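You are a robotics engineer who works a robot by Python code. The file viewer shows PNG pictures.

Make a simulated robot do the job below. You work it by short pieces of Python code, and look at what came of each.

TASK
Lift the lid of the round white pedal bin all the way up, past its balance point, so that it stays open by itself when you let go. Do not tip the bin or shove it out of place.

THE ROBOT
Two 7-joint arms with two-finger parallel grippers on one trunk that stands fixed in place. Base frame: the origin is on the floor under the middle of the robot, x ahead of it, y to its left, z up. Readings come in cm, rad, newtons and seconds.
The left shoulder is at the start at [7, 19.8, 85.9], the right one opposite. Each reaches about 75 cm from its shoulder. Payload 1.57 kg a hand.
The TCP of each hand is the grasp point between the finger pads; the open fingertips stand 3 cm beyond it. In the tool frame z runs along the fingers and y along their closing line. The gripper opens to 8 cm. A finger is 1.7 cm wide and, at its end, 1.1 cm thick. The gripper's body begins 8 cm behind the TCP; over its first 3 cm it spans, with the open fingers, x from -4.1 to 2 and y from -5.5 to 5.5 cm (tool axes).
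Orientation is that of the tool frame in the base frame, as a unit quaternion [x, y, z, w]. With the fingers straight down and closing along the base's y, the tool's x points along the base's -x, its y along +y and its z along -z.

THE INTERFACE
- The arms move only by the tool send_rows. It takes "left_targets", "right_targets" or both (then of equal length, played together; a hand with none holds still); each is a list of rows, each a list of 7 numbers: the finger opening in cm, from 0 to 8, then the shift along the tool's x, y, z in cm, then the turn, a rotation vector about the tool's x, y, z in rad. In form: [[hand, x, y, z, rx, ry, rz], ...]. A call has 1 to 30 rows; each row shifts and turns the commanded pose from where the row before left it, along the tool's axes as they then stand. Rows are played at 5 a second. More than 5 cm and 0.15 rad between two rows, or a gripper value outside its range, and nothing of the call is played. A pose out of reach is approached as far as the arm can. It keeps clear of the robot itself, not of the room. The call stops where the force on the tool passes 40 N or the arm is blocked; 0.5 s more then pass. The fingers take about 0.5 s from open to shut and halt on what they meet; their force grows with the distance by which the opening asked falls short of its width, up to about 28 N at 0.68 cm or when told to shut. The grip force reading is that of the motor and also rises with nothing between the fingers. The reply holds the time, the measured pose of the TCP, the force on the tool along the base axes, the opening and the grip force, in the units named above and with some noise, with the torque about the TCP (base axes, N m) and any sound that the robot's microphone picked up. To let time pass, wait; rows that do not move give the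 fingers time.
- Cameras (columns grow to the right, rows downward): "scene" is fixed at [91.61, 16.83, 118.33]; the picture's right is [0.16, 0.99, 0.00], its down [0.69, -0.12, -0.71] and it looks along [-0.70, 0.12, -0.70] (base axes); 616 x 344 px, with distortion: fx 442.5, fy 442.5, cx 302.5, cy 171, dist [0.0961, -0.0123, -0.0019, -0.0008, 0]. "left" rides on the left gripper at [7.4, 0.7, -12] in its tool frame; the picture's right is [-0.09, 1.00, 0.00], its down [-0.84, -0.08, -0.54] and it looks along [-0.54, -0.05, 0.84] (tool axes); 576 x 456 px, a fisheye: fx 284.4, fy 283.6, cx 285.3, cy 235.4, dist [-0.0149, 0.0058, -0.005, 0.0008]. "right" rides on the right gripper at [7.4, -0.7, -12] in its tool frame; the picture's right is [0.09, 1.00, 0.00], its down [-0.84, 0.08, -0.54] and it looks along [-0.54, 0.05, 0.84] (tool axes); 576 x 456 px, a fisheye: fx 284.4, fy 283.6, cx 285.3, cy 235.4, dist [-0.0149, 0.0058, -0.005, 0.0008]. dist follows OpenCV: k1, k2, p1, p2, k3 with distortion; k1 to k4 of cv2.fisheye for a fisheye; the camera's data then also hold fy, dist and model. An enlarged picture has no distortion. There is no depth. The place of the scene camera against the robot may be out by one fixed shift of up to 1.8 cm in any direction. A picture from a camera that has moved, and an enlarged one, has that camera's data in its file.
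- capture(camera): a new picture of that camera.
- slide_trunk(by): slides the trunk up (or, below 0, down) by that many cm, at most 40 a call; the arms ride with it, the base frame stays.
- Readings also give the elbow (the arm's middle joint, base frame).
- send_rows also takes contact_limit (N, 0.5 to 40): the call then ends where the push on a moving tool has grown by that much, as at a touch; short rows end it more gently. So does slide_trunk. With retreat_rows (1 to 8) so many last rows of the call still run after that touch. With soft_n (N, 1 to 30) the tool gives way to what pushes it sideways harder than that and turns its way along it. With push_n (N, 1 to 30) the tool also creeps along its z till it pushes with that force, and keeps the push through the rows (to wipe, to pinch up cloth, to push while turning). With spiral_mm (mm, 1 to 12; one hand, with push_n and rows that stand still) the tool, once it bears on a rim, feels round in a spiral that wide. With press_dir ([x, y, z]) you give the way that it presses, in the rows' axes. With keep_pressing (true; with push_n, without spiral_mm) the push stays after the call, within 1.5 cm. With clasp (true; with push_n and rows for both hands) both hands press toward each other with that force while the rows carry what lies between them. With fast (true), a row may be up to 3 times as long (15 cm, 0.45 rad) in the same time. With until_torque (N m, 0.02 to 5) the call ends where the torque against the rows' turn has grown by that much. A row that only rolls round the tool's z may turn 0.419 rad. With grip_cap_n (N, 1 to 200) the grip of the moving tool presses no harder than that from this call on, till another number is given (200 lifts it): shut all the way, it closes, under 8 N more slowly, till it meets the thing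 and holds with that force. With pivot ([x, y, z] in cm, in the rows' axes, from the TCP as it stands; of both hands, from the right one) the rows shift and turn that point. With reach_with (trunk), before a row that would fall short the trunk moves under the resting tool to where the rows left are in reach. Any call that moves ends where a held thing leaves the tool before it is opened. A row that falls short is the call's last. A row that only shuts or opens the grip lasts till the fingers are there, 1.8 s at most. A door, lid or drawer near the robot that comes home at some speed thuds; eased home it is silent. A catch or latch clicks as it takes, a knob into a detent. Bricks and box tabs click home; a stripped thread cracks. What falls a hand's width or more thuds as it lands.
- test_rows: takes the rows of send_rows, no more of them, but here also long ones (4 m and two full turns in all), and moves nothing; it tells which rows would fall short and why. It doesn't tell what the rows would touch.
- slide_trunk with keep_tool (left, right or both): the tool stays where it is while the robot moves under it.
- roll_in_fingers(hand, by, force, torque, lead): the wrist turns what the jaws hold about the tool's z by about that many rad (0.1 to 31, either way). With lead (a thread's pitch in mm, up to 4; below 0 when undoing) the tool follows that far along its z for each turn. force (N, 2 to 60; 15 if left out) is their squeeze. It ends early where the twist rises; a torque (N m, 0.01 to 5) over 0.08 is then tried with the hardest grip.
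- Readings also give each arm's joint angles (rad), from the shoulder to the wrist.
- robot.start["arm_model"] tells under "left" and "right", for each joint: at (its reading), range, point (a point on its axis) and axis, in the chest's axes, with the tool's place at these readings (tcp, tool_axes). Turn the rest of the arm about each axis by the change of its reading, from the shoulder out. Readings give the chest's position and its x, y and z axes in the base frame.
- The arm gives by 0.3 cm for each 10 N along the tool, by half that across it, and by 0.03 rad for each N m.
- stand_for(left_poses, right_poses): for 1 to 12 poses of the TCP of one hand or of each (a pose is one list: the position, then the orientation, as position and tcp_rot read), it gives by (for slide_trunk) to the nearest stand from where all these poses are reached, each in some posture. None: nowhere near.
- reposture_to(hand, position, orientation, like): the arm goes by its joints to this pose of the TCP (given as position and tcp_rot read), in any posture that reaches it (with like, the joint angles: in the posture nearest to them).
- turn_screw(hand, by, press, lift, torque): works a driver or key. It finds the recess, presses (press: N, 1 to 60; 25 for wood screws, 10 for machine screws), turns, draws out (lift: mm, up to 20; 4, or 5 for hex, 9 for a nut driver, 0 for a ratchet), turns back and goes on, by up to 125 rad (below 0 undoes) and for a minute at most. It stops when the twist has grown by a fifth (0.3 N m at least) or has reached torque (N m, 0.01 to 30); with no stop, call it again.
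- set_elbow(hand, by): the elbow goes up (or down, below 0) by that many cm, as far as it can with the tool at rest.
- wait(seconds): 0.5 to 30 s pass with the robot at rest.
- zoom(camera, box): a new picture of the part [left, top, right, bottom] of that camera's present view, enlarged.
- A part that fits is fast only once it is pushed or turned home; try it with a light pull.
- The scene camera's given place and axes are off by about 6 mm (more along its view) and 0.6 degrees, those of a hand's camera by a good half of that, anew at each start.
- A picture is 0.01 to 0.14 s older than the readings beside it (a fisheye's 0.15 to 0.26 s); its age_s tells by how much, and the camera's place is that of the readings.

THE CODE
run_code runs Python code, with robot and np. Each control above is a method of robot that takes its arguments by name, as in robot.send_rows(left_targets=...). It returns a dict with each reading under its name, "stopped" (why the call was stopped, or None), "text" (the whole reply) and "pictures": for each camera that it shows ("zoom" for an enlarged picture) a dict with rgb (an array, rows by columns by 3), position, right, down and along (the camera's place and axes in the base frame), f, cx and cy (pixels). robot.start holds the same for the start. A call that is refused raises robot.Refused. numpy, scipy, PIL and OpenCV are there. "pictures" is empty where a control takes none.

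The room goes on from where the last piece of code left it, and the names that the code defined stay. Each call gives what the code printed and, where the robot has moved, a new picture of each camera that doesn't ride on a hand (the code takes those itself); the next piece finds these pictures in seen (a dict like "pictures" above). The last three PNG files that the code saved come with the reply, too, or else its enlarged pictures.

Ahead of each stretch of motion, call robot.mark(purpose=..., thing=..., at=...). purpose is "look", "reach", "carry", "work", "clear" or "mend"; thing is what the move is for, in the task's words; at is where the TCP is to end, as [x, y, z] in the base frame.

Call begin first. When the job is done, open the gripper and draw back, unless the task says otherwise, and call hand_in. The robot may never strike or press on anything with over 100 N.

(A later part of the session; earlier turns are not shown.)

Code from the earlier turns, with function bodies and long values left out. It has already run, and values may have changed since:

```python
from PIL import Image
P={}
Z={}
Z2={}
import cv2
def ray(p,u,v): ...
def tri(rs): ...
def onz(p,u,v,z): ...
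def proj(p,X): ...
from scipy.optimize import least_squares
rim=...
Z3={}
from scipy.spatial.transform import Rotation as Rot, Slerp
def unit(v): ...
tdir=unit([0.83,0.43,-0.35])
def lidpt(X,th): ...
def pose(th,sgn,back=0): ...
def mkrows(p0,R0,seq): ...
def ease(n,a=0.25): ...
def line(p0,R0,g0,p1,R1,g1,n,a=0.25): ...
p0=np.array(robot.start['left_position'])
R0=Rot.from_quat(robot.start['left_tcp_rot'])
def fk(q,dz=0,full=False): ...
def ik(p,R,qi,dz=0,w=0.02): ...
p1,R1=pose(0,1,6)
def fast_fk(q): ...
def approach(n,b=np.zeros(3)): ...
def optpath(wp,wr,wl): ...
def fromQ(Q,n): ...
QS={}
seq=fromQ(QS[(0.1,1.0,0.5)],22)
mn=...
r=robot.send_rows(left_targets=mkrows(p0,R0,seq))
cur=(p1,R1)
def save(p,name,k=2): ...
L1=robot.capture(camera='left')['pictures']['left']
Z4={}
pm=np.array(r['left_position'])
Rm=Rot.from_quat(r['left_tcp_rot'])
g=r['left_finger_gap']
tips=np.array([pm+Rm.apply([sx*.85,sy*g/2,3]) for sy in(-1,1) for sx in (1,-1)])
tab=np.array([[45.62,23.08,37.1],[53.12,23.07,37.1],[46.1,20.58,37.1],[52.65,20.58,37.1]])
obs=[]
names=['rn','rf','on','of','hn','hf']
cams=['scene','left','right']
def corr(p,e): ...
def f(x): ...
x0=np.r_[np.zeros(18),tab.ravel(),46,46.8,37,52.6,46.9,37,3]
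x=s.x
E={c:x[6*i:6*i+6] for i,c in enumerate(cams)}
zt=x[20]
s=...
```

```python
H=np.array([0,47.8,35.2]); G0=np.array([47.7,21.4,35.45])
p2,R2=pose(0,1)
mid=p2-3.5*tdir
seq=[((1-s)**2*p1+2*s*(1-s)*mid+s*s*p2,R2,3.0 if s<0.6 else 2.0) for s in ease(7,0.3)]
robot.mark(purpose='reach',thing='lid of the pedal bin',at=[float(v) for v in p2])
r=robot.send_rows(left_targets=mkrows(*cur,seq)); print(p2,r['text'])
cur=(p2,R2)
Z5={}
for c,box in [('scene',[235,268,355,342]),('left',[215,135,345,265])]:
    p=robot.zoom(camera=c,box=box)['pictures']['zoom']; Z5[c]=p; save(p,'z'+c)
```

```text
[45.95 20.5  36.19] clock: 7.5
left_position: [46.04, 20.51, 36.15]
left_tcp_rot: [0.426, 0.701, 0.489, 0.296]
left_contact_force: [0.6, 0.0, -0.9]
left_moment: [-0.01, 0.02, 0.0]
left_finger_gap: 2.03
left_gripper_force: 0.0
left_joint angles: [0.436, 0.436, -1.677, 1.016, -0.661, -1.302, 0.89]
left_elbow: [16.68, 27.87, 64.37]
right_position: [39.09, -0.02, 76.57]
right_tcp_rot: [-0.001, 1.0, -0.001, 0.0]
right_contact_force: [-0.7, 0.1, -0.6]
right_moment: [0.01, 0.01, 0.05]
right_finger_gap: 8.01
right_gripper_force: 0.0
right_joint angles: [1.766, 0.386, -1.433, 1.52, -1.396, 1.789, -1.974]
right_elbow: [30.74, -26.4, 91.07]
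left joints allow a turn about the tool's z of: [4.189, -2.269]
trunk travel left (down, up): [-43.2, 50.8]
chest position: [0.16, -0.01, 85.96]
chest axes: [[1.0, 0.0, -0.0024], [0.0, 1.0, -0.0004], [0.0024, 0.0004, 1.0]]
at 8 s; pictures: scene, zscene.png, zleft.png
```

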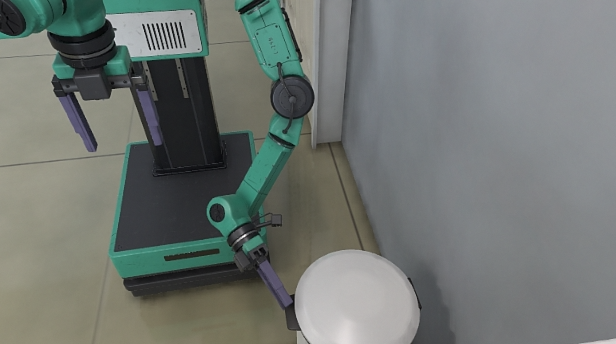

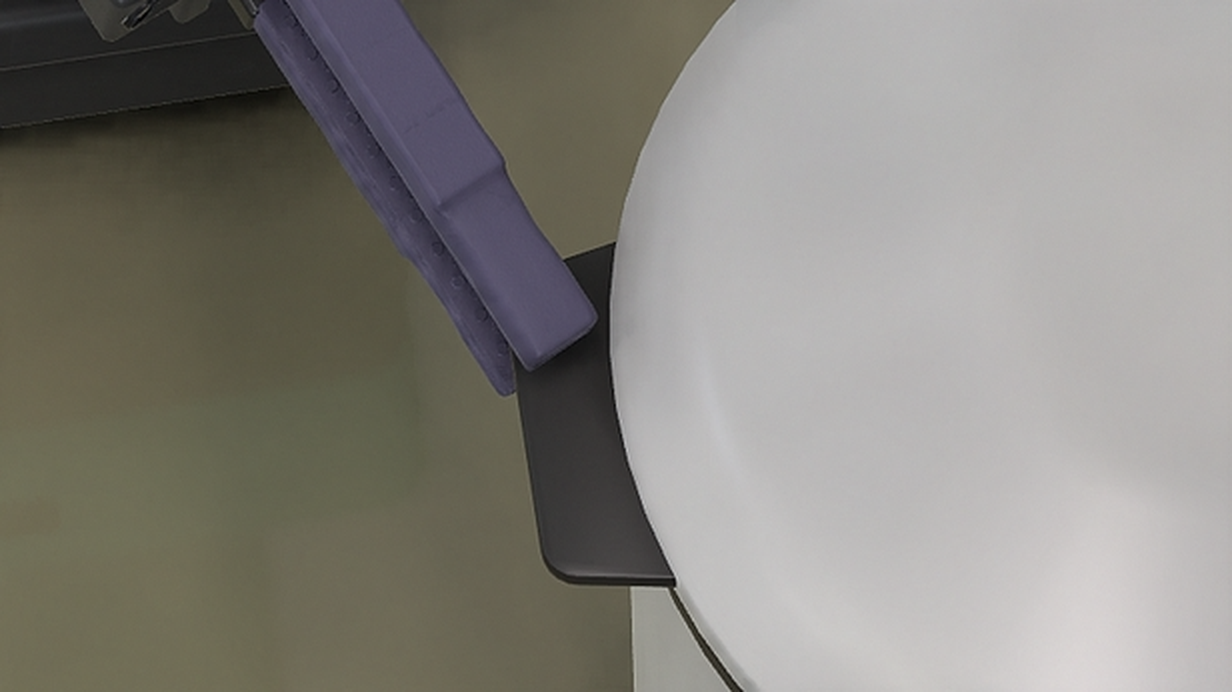

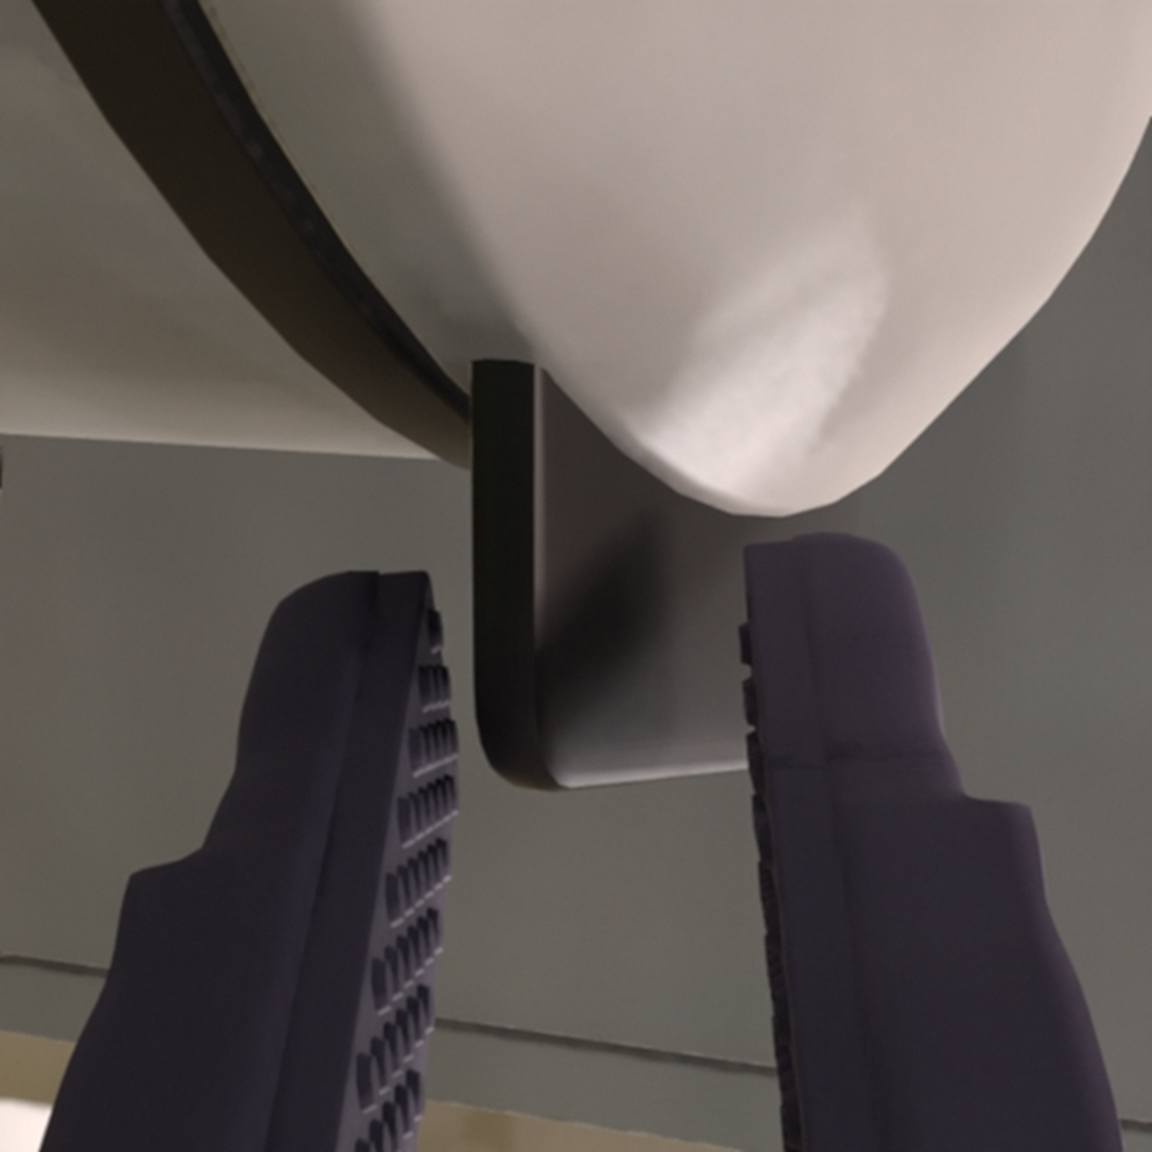

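```python
seq=[(*pose(55*s,1),2.0) for s in ease(19,0.2)]
t=robot.test_rows(left_targets=mkrows(*cur,seq+[(*pose(th,1),2.) for th in (60,65,70,75,80,85,90,95,100)]+[(*pose(95,1,8),8)]));print(t['text'])
assert 'every row' in t['text']
robot.mark(purpose='work',thing='lid of the pedal bin',at=[float(v) for v in pose(93,1)[0]])
r=robot.send_rows(left_targets=mkrows(*cur,seq)); print(seq[-1][0],r['text'])
cur=seq[-1][:2]
Z6={}
for c,box in [('scene',[270,150,450,290]),('left',[215,135,345,265]),('right',[380,100,560,280])]:
    p=robot.zoom(camera=c,box=box)['pictures']['zoom']; Z6[c]=p; save(p,'z'+c)
```

```text
every row is in reach
[45.95 31.96 57.71] clock: 11.6
left_position: [45.92, 31.95, 57.96]
left_tcp_rot: [0.11, 0.815, 0.327, 0.466]
left_contact_force: [-0.1, -0.4, 0.1]
left_moment: [-0.01, 0.02, 0.02]
left_finger_gap: 2.0
left_gripper_force: 0.0
left_joint angles: [0.36, 1.281, -1.276, 2.098, -0.532, -1.311, 1.318]
left_elbow: [11.24, 42.93, 77.25]
right_position: [39.09, 0.02, 76.57]
right_tcp_rot: [-0.001, 1.0, -0.001, 0.0]
right_contact_force: [-0.2, 0.1, 0.0]
right_moment: [0.02, 0.01, 0.02]
right_finger_gap: 8.01
right_gripper_force: 0.1
right_joint angles: [1.768, 0.386, -1.433, 1.52, -1.396, 1.789, -1.974]
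right_elbow: [30.84, -26.44, 91.03]
left joints allow a turn about the tool's z of: [4.363, -1.745]
trunk travel left (down, up): [-43.2, 50.8]
chest position: [0.15, 0.04, 85.93]
chest axes: [[1.0, 0.0, -0.0023], [0.0, 1.0, -0.0009], [0.0023, 0.0009, 1.0]]
at 12 s; pictures: scene, zscene.png, zleft.png, zright.png
```

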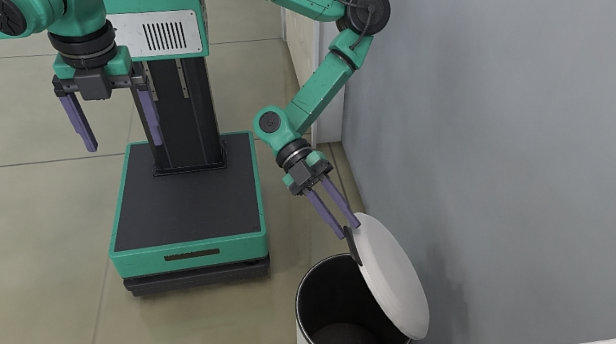

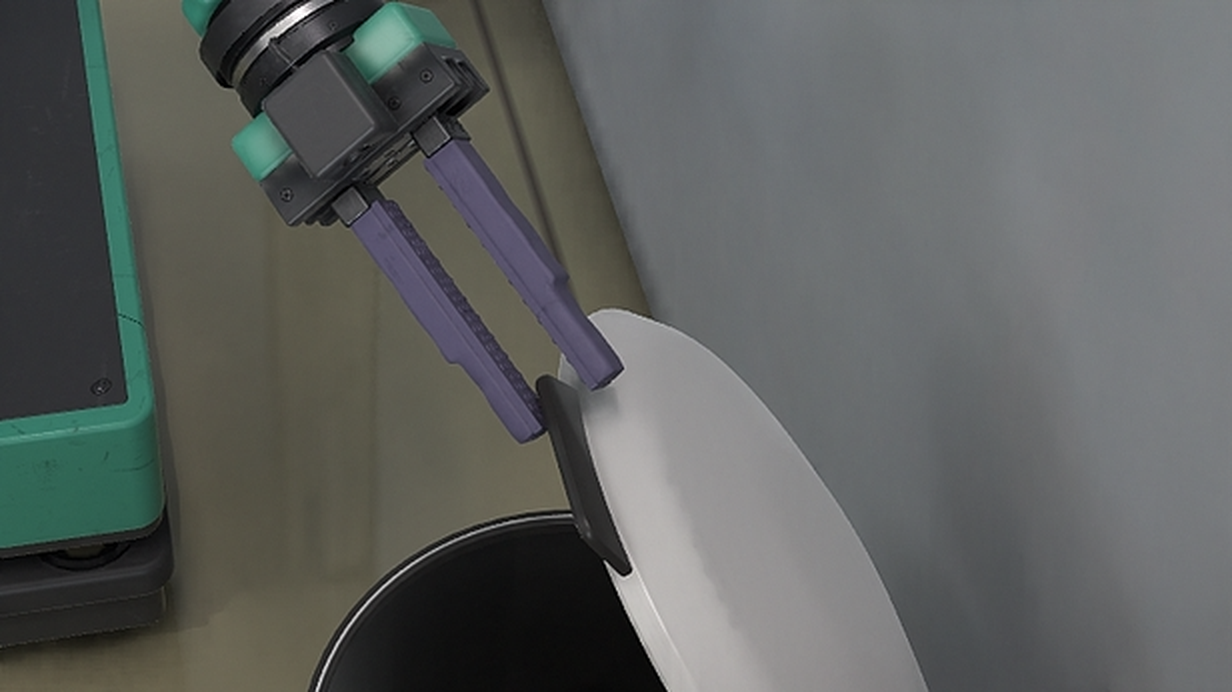

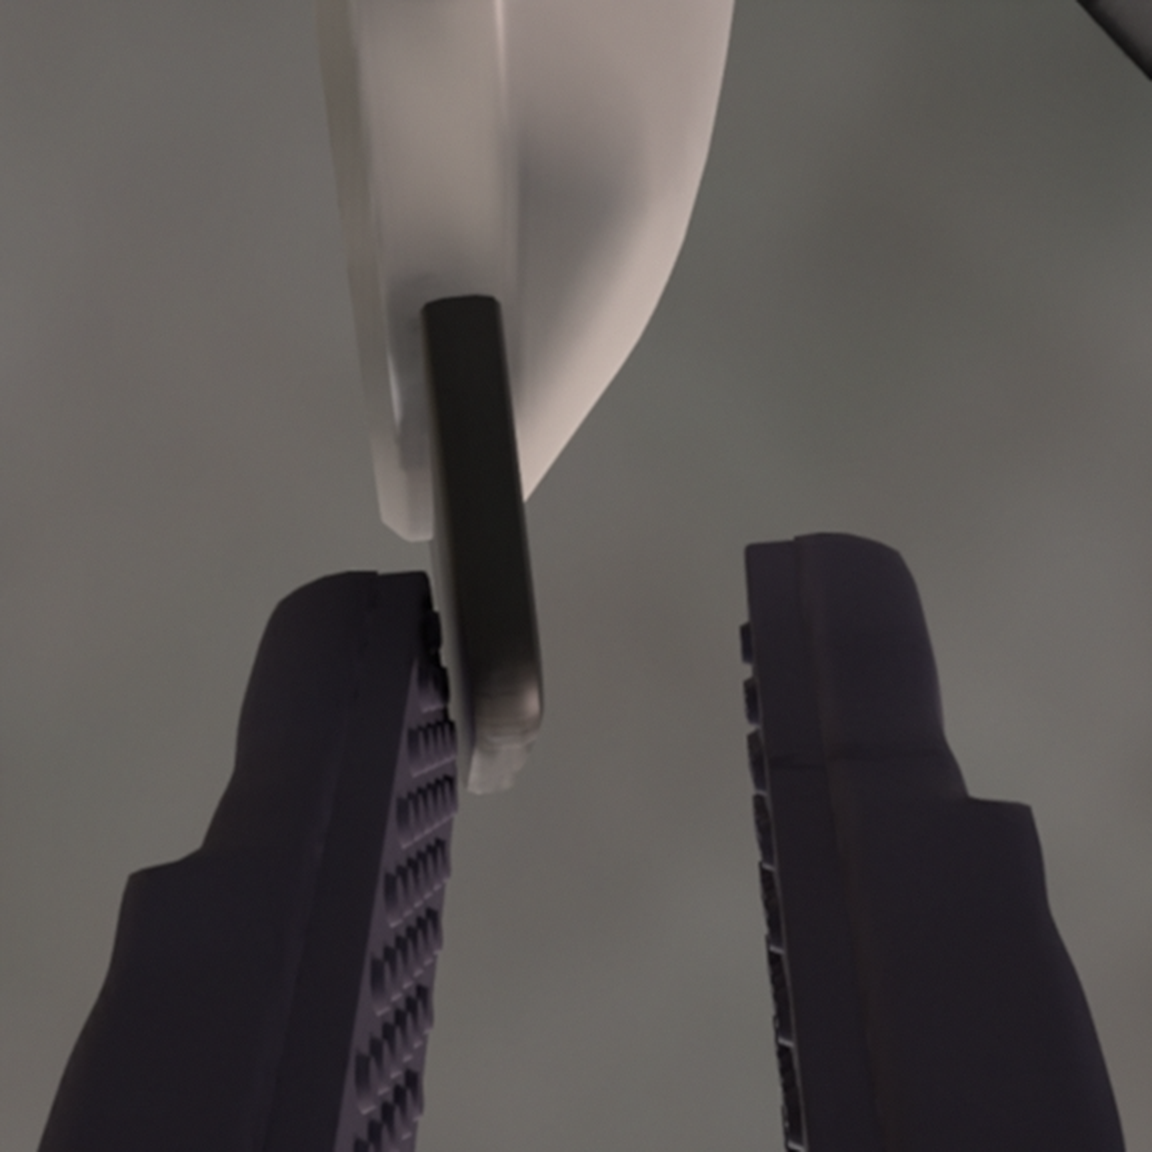

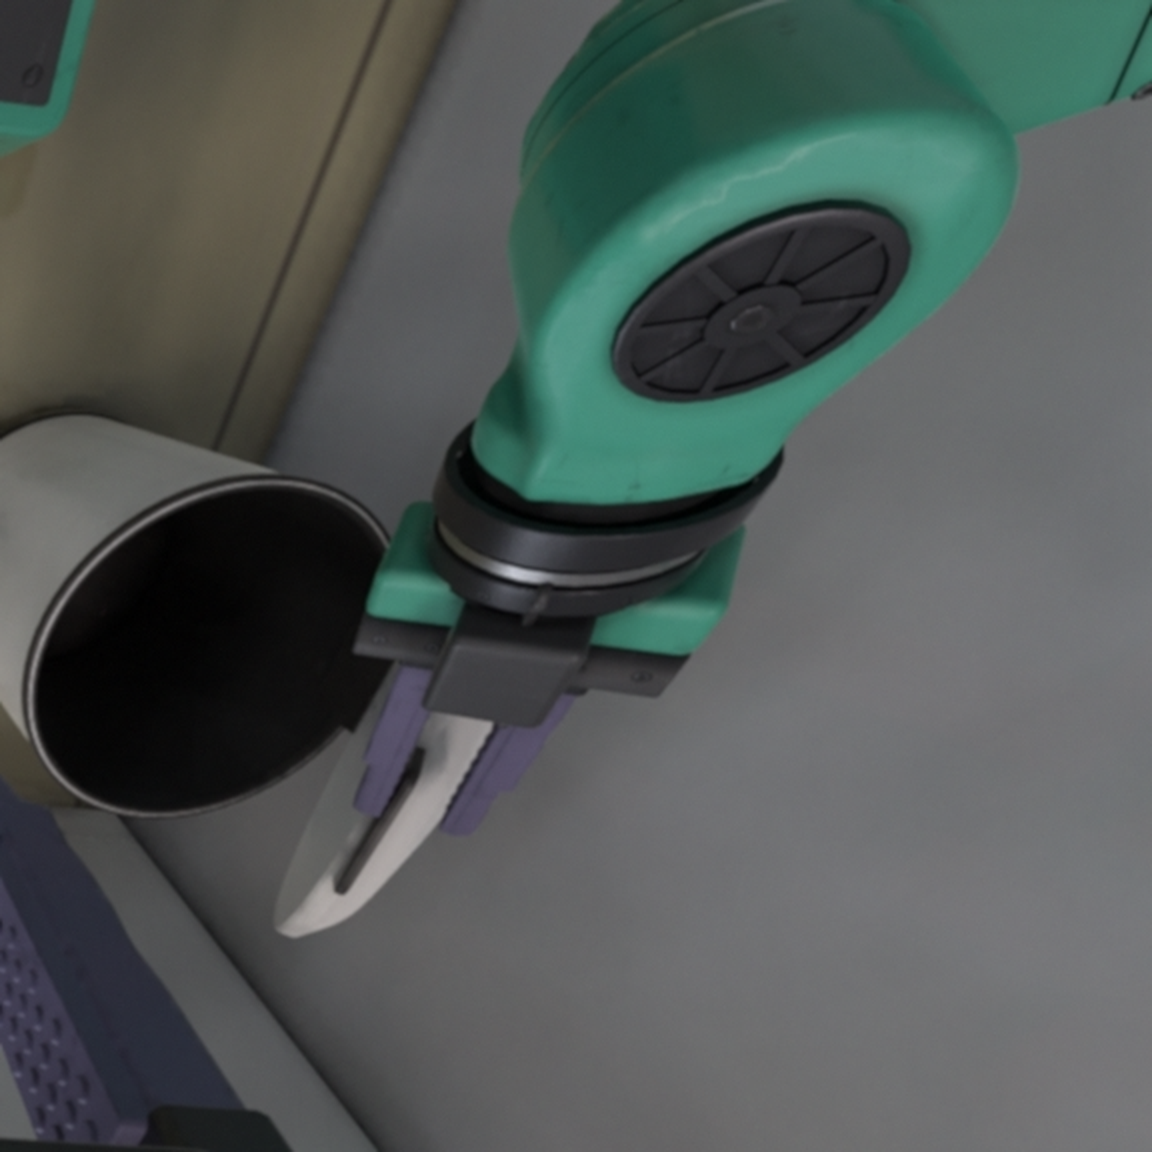

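```python
def onx(p,u,v,x):
    o,d=ray(p,u,v);return o+d*(x-o[0])/d[0]
def pol(X): return np.hypot(X[1]-H[1],X[2]-H[2]).round(2),np.degrees(np.arctan2(X[2]-H[2],H[1]-X[1])).round(1)
for p,uv in [(Z4['left'],(429,262)),(Z5['left'],(541,367)),(Z6['left'],(500,302))]:
    X=onx(corr(p,E['left']),uv[0]/2,uv[1]/2,46.11);print(X,pol(X),p['position'])
X=onx(corr(Z6['scene'],E['scene']),632/2,571/2,53.76);print(X,pol(X))
X=onx(corr(Z5['scene'],E['scene']),675/2,577/2,53.76);print(X,pol(X))
```

```text
[46.11 23.62 35.62] (np.float64(24.18), np.float64(1.0)) [27.2  19.11 44.75]
[46.11 23.52 35.62] (np.float64(24.29), np.float64(1.0)) [32.89 21.89 41.25]
[46.11 33.96 55.09] (np.float64(24.24), np.float64(55.2)) [31.88 30.9  57.76]
[53.76 33.95 54.88] (np.float64(24.06), np.float64(54.9))
[53.76 23.61 35.62] (np.float64(24.19), np.float64(1.0))
at 12 s; pictures: none, as the robot has not moved
```

```python
seq=[(*pose(55+(92-55)*s,1),2.0) for s in ease(15,0.25)]
robot.mark(purpose='work',thing='lid of the pedal bin',at=[float(v) for v in seq[-1][0]])
r=robot.send_rows(left_targets=mkrows(*cur,seq)); print(seq[-1][0],r['text'])
cur=seq[-1][:2]
Z7={}
for c,box in [('scene',[280,150,500,344]),('left',[215,135,345,265])]:
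    p=robot.zoom(camera=c,box=box)['pictures']['zoom']; Z7[c]=p; save(p,'z'+c)
save(robot.capture(camera='left')['pictures']['left'],'left')
```

```text
[45.95 48.07 62.31] clock: 15.1
left_position: [46.02, 48.08, 62.68]
left_tcp_rot: [-0.138, 0.81, 0.176, 0.542]
left_contact_force: [0.2, 1.0, -0.5]
left_moment: [0.01, 0.01, -0.03]
left_finger_gap: 1.99
left_gripper_force: 0.1
left_joint angles: [0.375, 1.772, -1.237, 1.953, -0.56, -0.798, 2.3]
left_elbow: [6.87, 44.64, 88.4]
right_position: [39.09, 0.02, 76.57]
right_tcp_rot: [0.0, 1.0, -0.001, 0.0]
right_contact_force: [-0.3, 0.0, 0.0]
right_moment: [0.01, -0.01, 0.0]
right_finger_gap: 8.01
right_gripper_force: 0.0
right_joint angles: [1.766, 0.387, -1.433, 1.52, -1.396, 1.789, -1.976]
right_elbow: [30.84, -26.44, 91.03]
left joints allow a turn about the tool's z of: [6.109, -0.698]
trunk travel left (down, up): [-43.2, 50.8]
chest position: [0.2, 0.21, 85.95]
chest axes: [[1.0, 0.0, -0.0021], [0.0, 1.0, -0.0013], [0.0021, 0.0013, 1.0]]
at 15 s; pictures: scene, zscene.png, zleft.png, left.png
```

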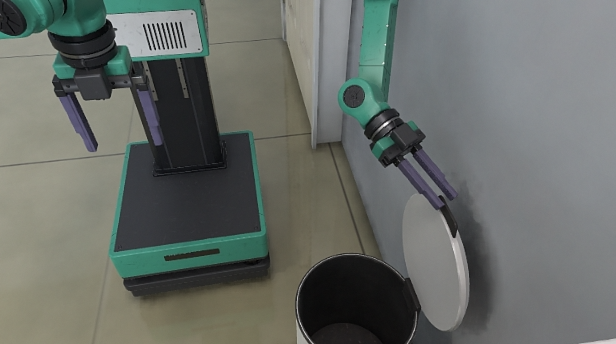

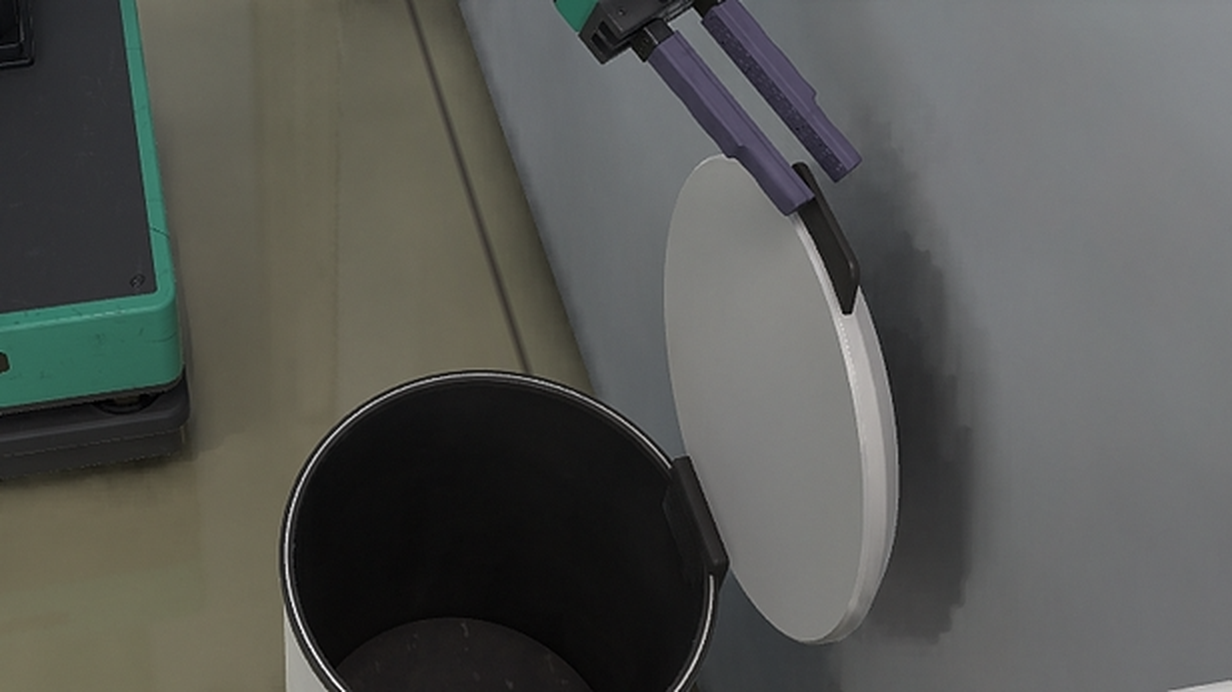

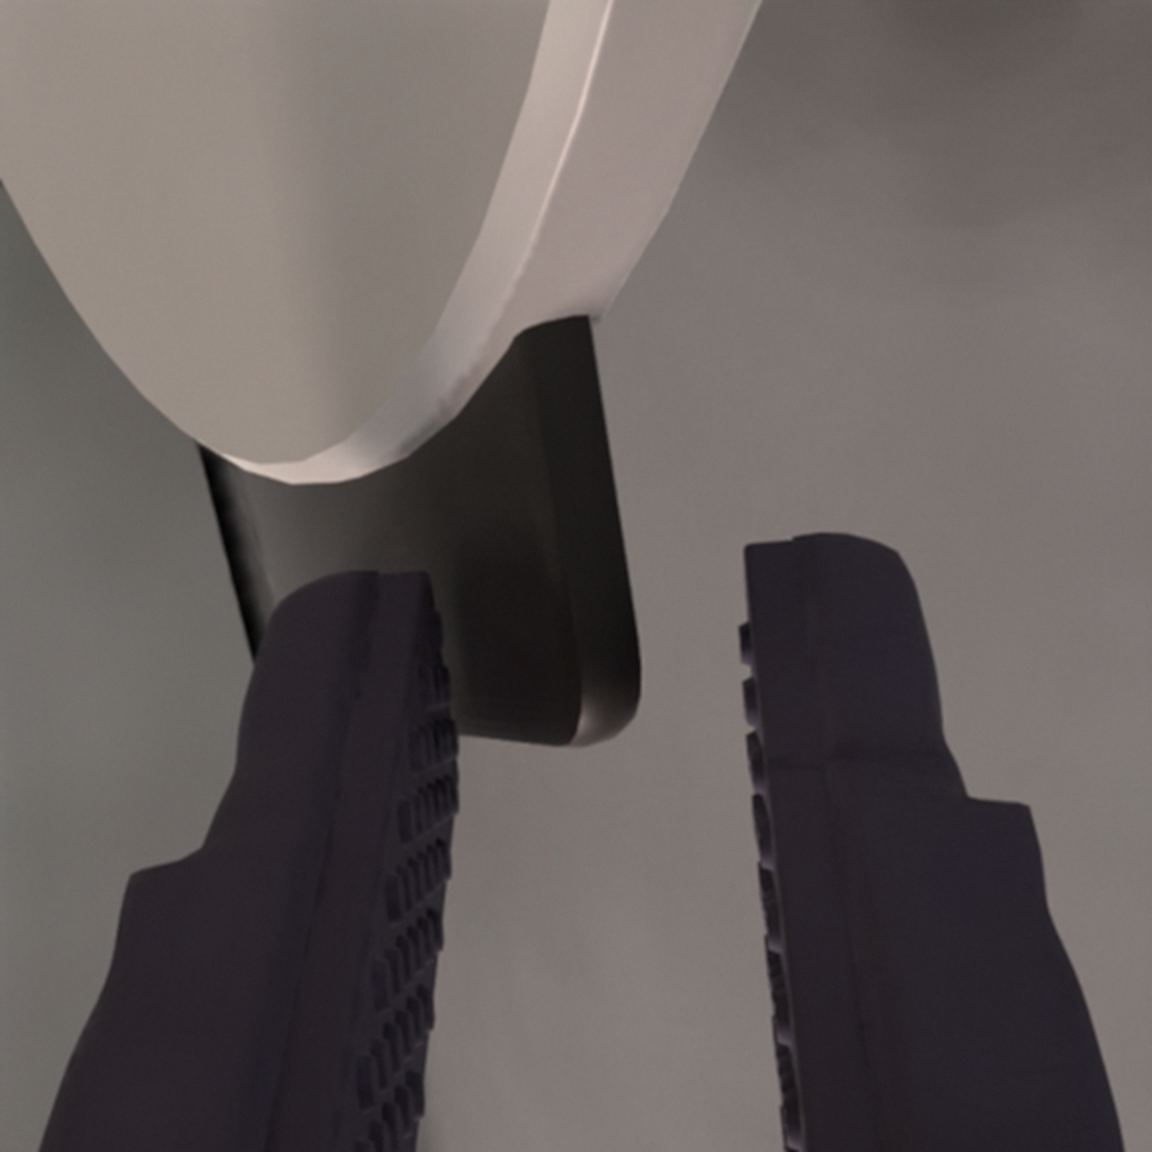

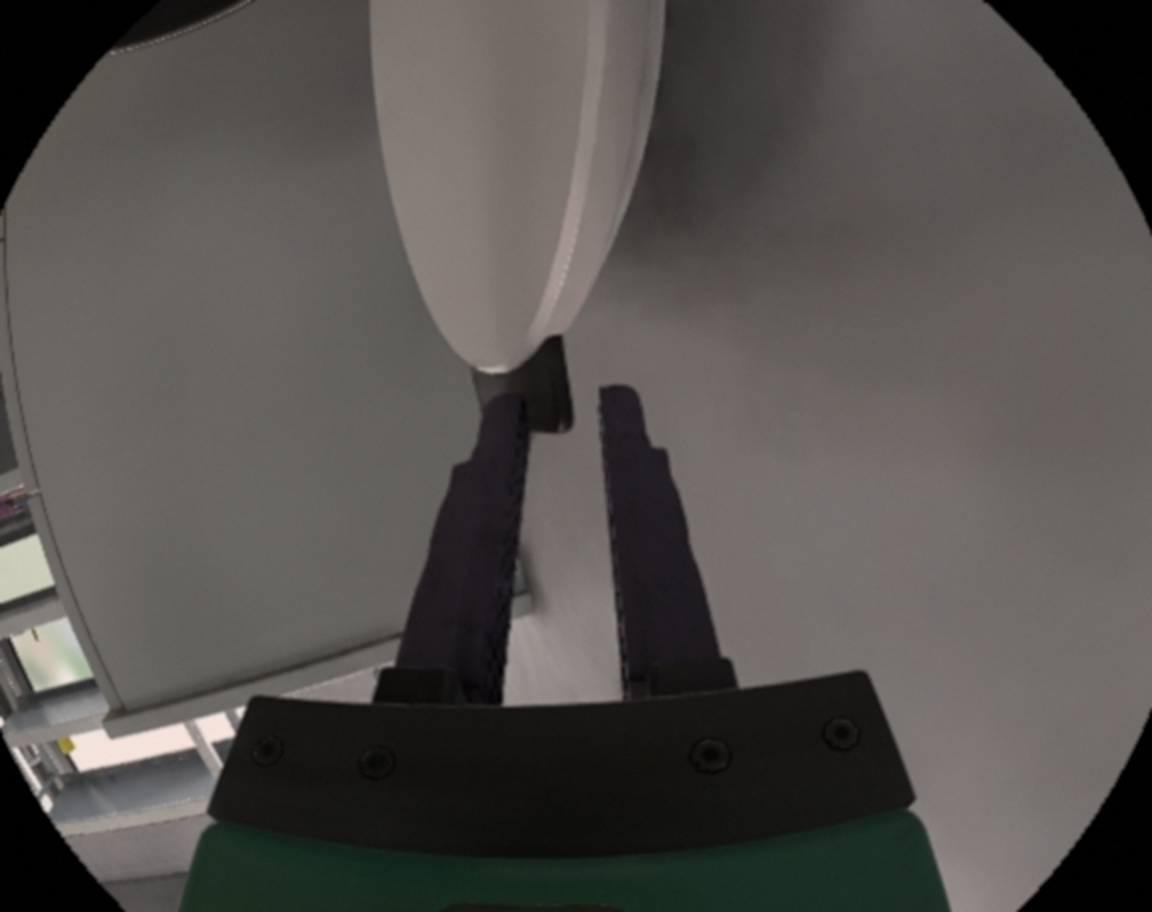

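```python
X=onx(corr(Z7['left'],E['left']),590/2,317/2,46.11);print('before',X,pol(X))
seq=[(*pose(92+5*(i+1)/6,1),2.0) for i in range(6)]
robot.mark(purpose='work',thing='lid of the pedal bin',at=[float(v) for v in seq[-1][0]])
r=robot.send_rows(left_targets=mkrows(*cur,seq),contact_limit=2.0); print(seq[-1][0],r['text'])
cur=seq[-1][:2]
Z8={}
for c,box in [('scene',[280,150,500,344]),('left',[215,135,345,265])]:
    p=robot.zoom(camera=c,box=box)['pictures']['zoom']; Z8[c]=p; save(p,'z'+c)
```

```text
before [46.11 48.64 59.39] (np.float64(24.2), np.float64(92.0))
[45.95 50.36 62.11] clock: 16.7
left_position: [45.82, 49.54, 62.36]
left_tcp_rot: [-0.164, 0.805, 0.156, 0.549]
left_contact_force: [0.9, -1.4, -0.6]
left_moment: [0.03, -0.04, -0.04]
left_finger_gap: 2.03
left_gripper_force: 0.4
left_joint angles: [0.387, 1.778, -1.258, 1.894, -0.613, -0.745, 2.433]
left_elbow: [7.0, 44.6, 88.43]
right_position: [39.09, 0.03, 76.57]
right_tcp_rot: [-0.001, 1.0, -0.001, 0.0]
right_contact_force: [-0.4, 0.0, -0.1]
right_moment: [0.02, -0.03, -0.02]
right_finger_gap: 8.01
right_gripper_force: 0.0
right_joint angles: [1.766, 0.386, -1.433, 1.52, -1.396, 1.789, -1.976]
right_elbow: [30.84, -26.44, 91.03]
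left joints allow a turn about the tool's z of: [6.283, -0.524]
trunk travel left (down, up): [-43.3, 50.7]
chest position: [0.2, 0.2, 85.95]
chest axes: [[1.0, 0.0001, -0.0021], [-0.0001, 1.0, -0.0011], [0.0021, 0.0011, 1.0]]
stopped in row 6 (left hand): the force on the tool changed by as much as was asked; the commanded pose now lies on the row's line, as far along as the tool got
at 17 s; pictures: scene, zscene.png, zleft.png
```

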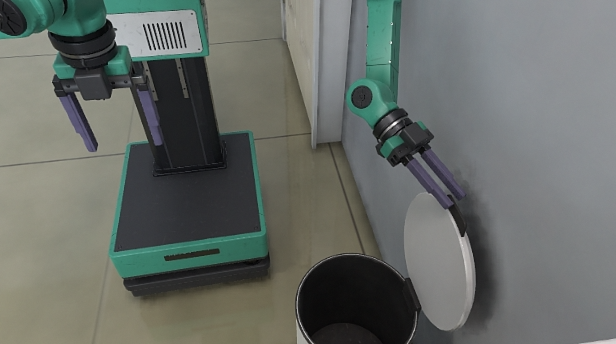

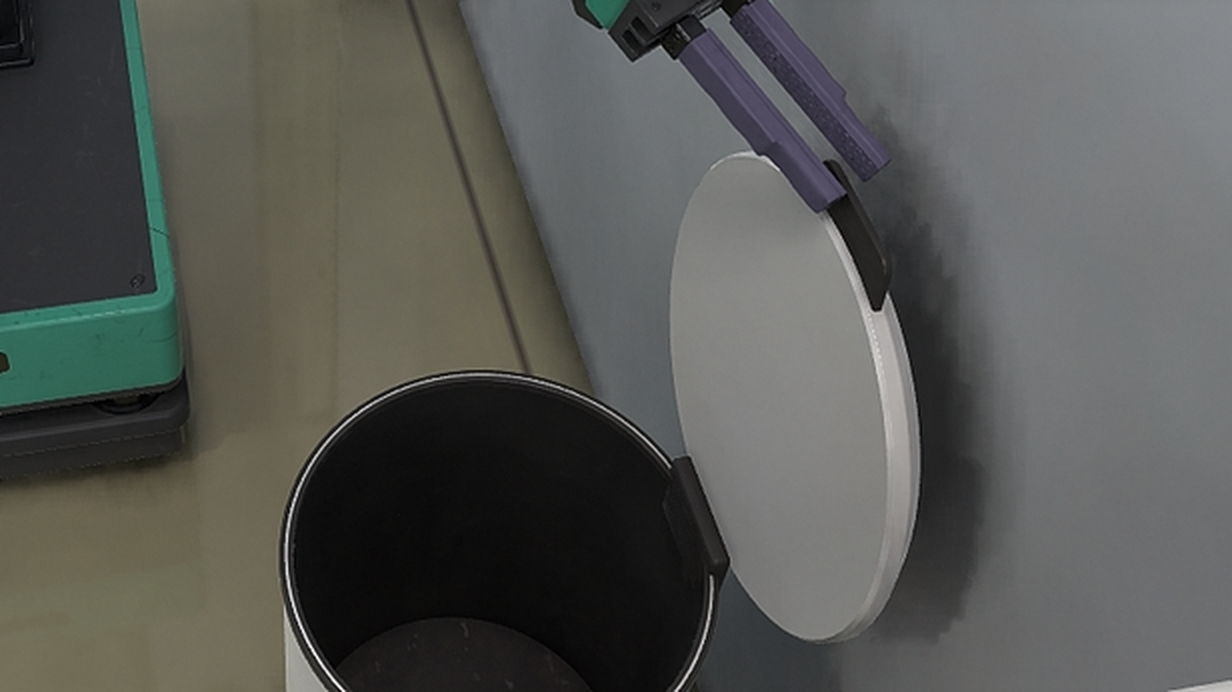

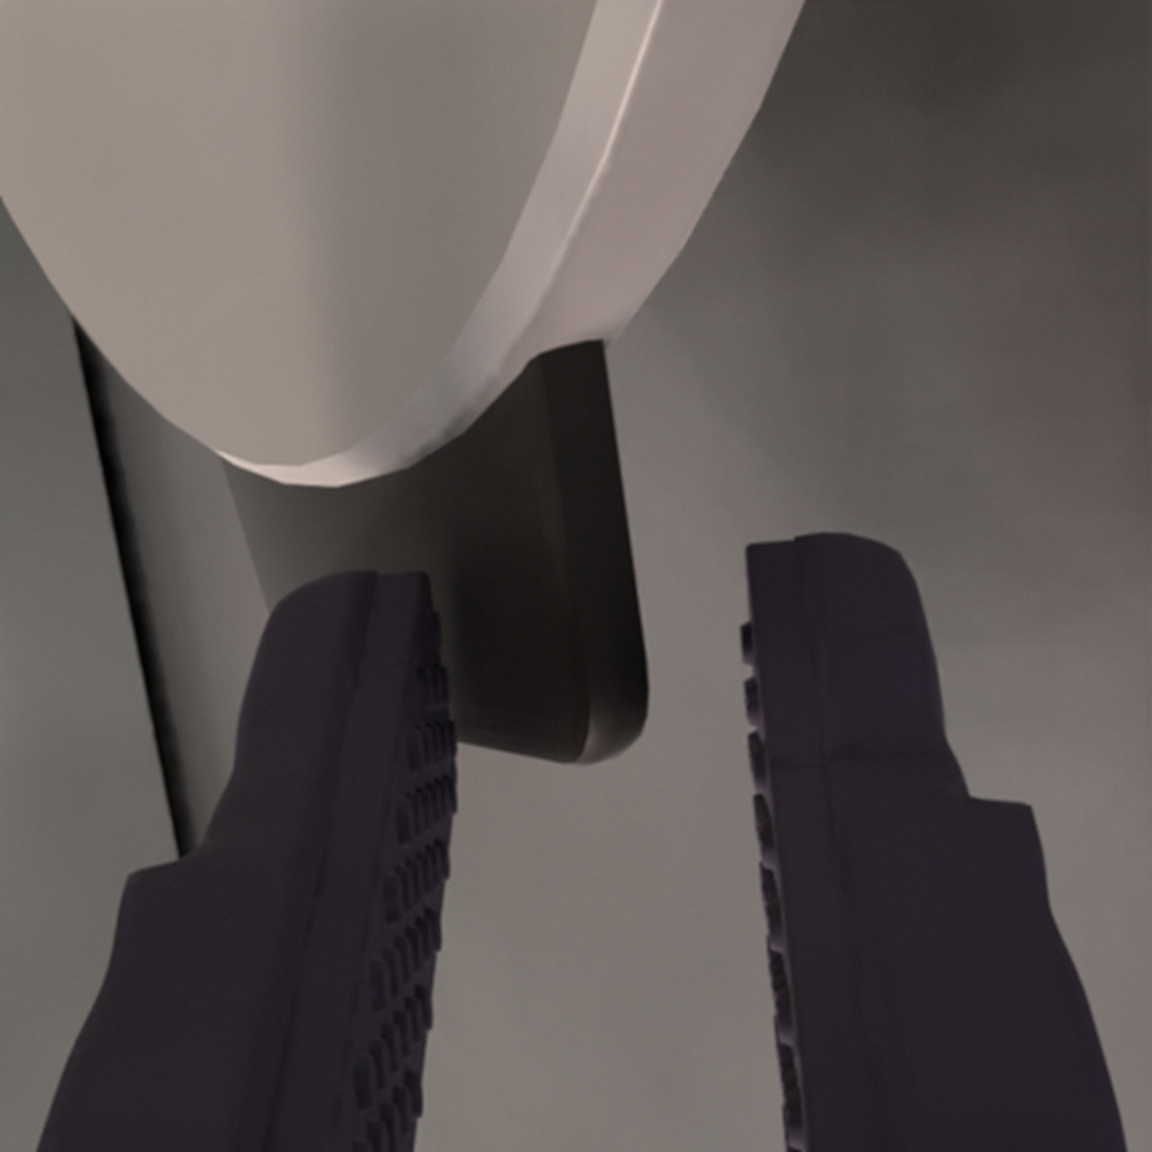

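```python
X=onx(corr(Z8['left'],E['left']),604/2,341/2,46.11);print('now',X,pol(X))
a=cv2.cvtColor(Z7['scene']['rgb'],cv2.COLOR_RGB2GRAY).astype(np.float32);b=cv2.cvtColor(Z8['scene']['rgb'],cv2.COLOR_RGB2GRAY).astype(np.float32)
def shift(a,b,box):
    l,t,rr,bt=box;W=np.eye(2,3,dtype=np.float32)
    return cv2.findTransformECC(a[t:bt,l:rr].copy(),b[t:bt,l:rr].copy(),W,cv2.MOTION_TRANSLATION)[1][:,2]
print('bin',shift(a,b,(130,175,320,340)),'base',shift(a,b,(0,100,110,250)))
r=robot.wait(seconds=1.0);print(r['text'])
```

```text
now [46.11 49.94 59.26] (np.float64(24.16), np.float64(95.1))
bin [ 0.01 -0.  ] base [ 0.01 -0.02]
clock: 17.7
left_position: [45.77, 49.53, 62.35]
left_tcp_rot: [-0.166, 0.806, 0.153, 0.547]
left_contact_force: [0.7, -0.5, -0.7]
left_mean force: [0.11, -0.4, 0.17]
left_moment: [-0.01, 0.04, -0.01]
left_finger_gap: 2.01
left_gripper_force: 0.2
left_joint angles: [0.389, 1.784, -1.258, 1.897, -0.609, -0.737, 2.438]
left_elbow: [6.68, 44.73, 88.78]
right_position: [39.09, 0.03, 76.57]
right_tcp_rot: [0.0, 1.0, -0.001, 0.0]
right_contact_force: [0.3, 0.4, 0.0]
right_mean force: [-0.17, 0.07, -0.16]
right_moment: [0.01, 0.02, -0.03]
right_finger_gap: 8.01
right_gripper_force: 0.1
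right_joint angles: [1.766, 0.387, -1.433, 1.52, -1.396, 1.789, -1.976]
right_elbow: [30.84, -26.44, 91.03]
trunk travel left (down, up): [-43.3, 50.7]
chest position: [0.2, 0.22, 85.95]
chest axes: [[1.0, 0.0, -0.0021], [0.0, 1.0, -0.0014], [0.0021, 0.0014, 1.0]]
at 18 s; pictures: scene
```

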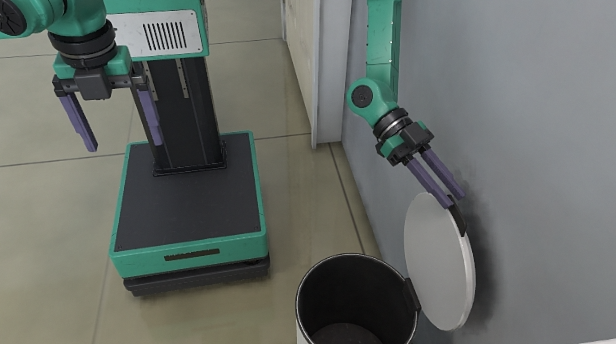

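```python
def innertip(pos,quat,g,ang):
    R=Rot.from_quat(quat);n=np.array([0,np.sin(np.radians(ang)),np.cos(np.radians(ang))])
    return [round(float((np.array(pos)+R.apply([sx*.85,-g/2,2.95])-H)@n),2) for sx in (1,-1)]
print(innertip([45.92,31.95,57.96],[0.11,0.815,0.327,0.466],2,54.2))
print(innertip([46.02,48.08,62.68],[-0.138,0.81,0.176,0.542],2,91.0))
print(innertip([45.82,49.54,62.36],[-0.164,0.805,0.156,0.549],2,94.1))
Z9={}
for c,box in [('scene',[400,170,500,245]),('left',[215,135,345,265]),('right',[400,110,576,300])]:
    p=robot.zoom(camera=c,box=box)['pictures']['zoom']; Z9[c]=p; save(p,'z'+c)
# underside ellipse in Z8 scene
pp=[(670,315),(676,245),(692,195),(711,167),(740,156),(830,225),(860,300),(880,385),(888,470),(880,560),(855,615),(820,638),(780,626),(740,578),(690,455),(676,385)]
pc=corr(Z8['scene'],E['scene'])
def f(x):
    th=np.radians(x[2]);n=np.array([0,np.sin(th),np.cos(th)]);C=np.array([49.97,x[0],x[1]]);res=[]
    for u,v in pp:
        o,d=ray(pc,u/2,v/2);X=o+d*((C-o)@n)/(d@n);res.append(np.linalg.norm(X-C)-x[3])
    return res
s=least_squares(f,[48.5,47,95,12.4]);print(s.x,np.abs(s.fun).max())
```

```text
[-0.12, -0.1]
[0.19, 0.22]
[0.22, 0.27]
[48.64 47.68 93.66 12.25] 0.23787555485109202
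at 18 s; pictures: zscene.png, zleft.png, zright.png
```

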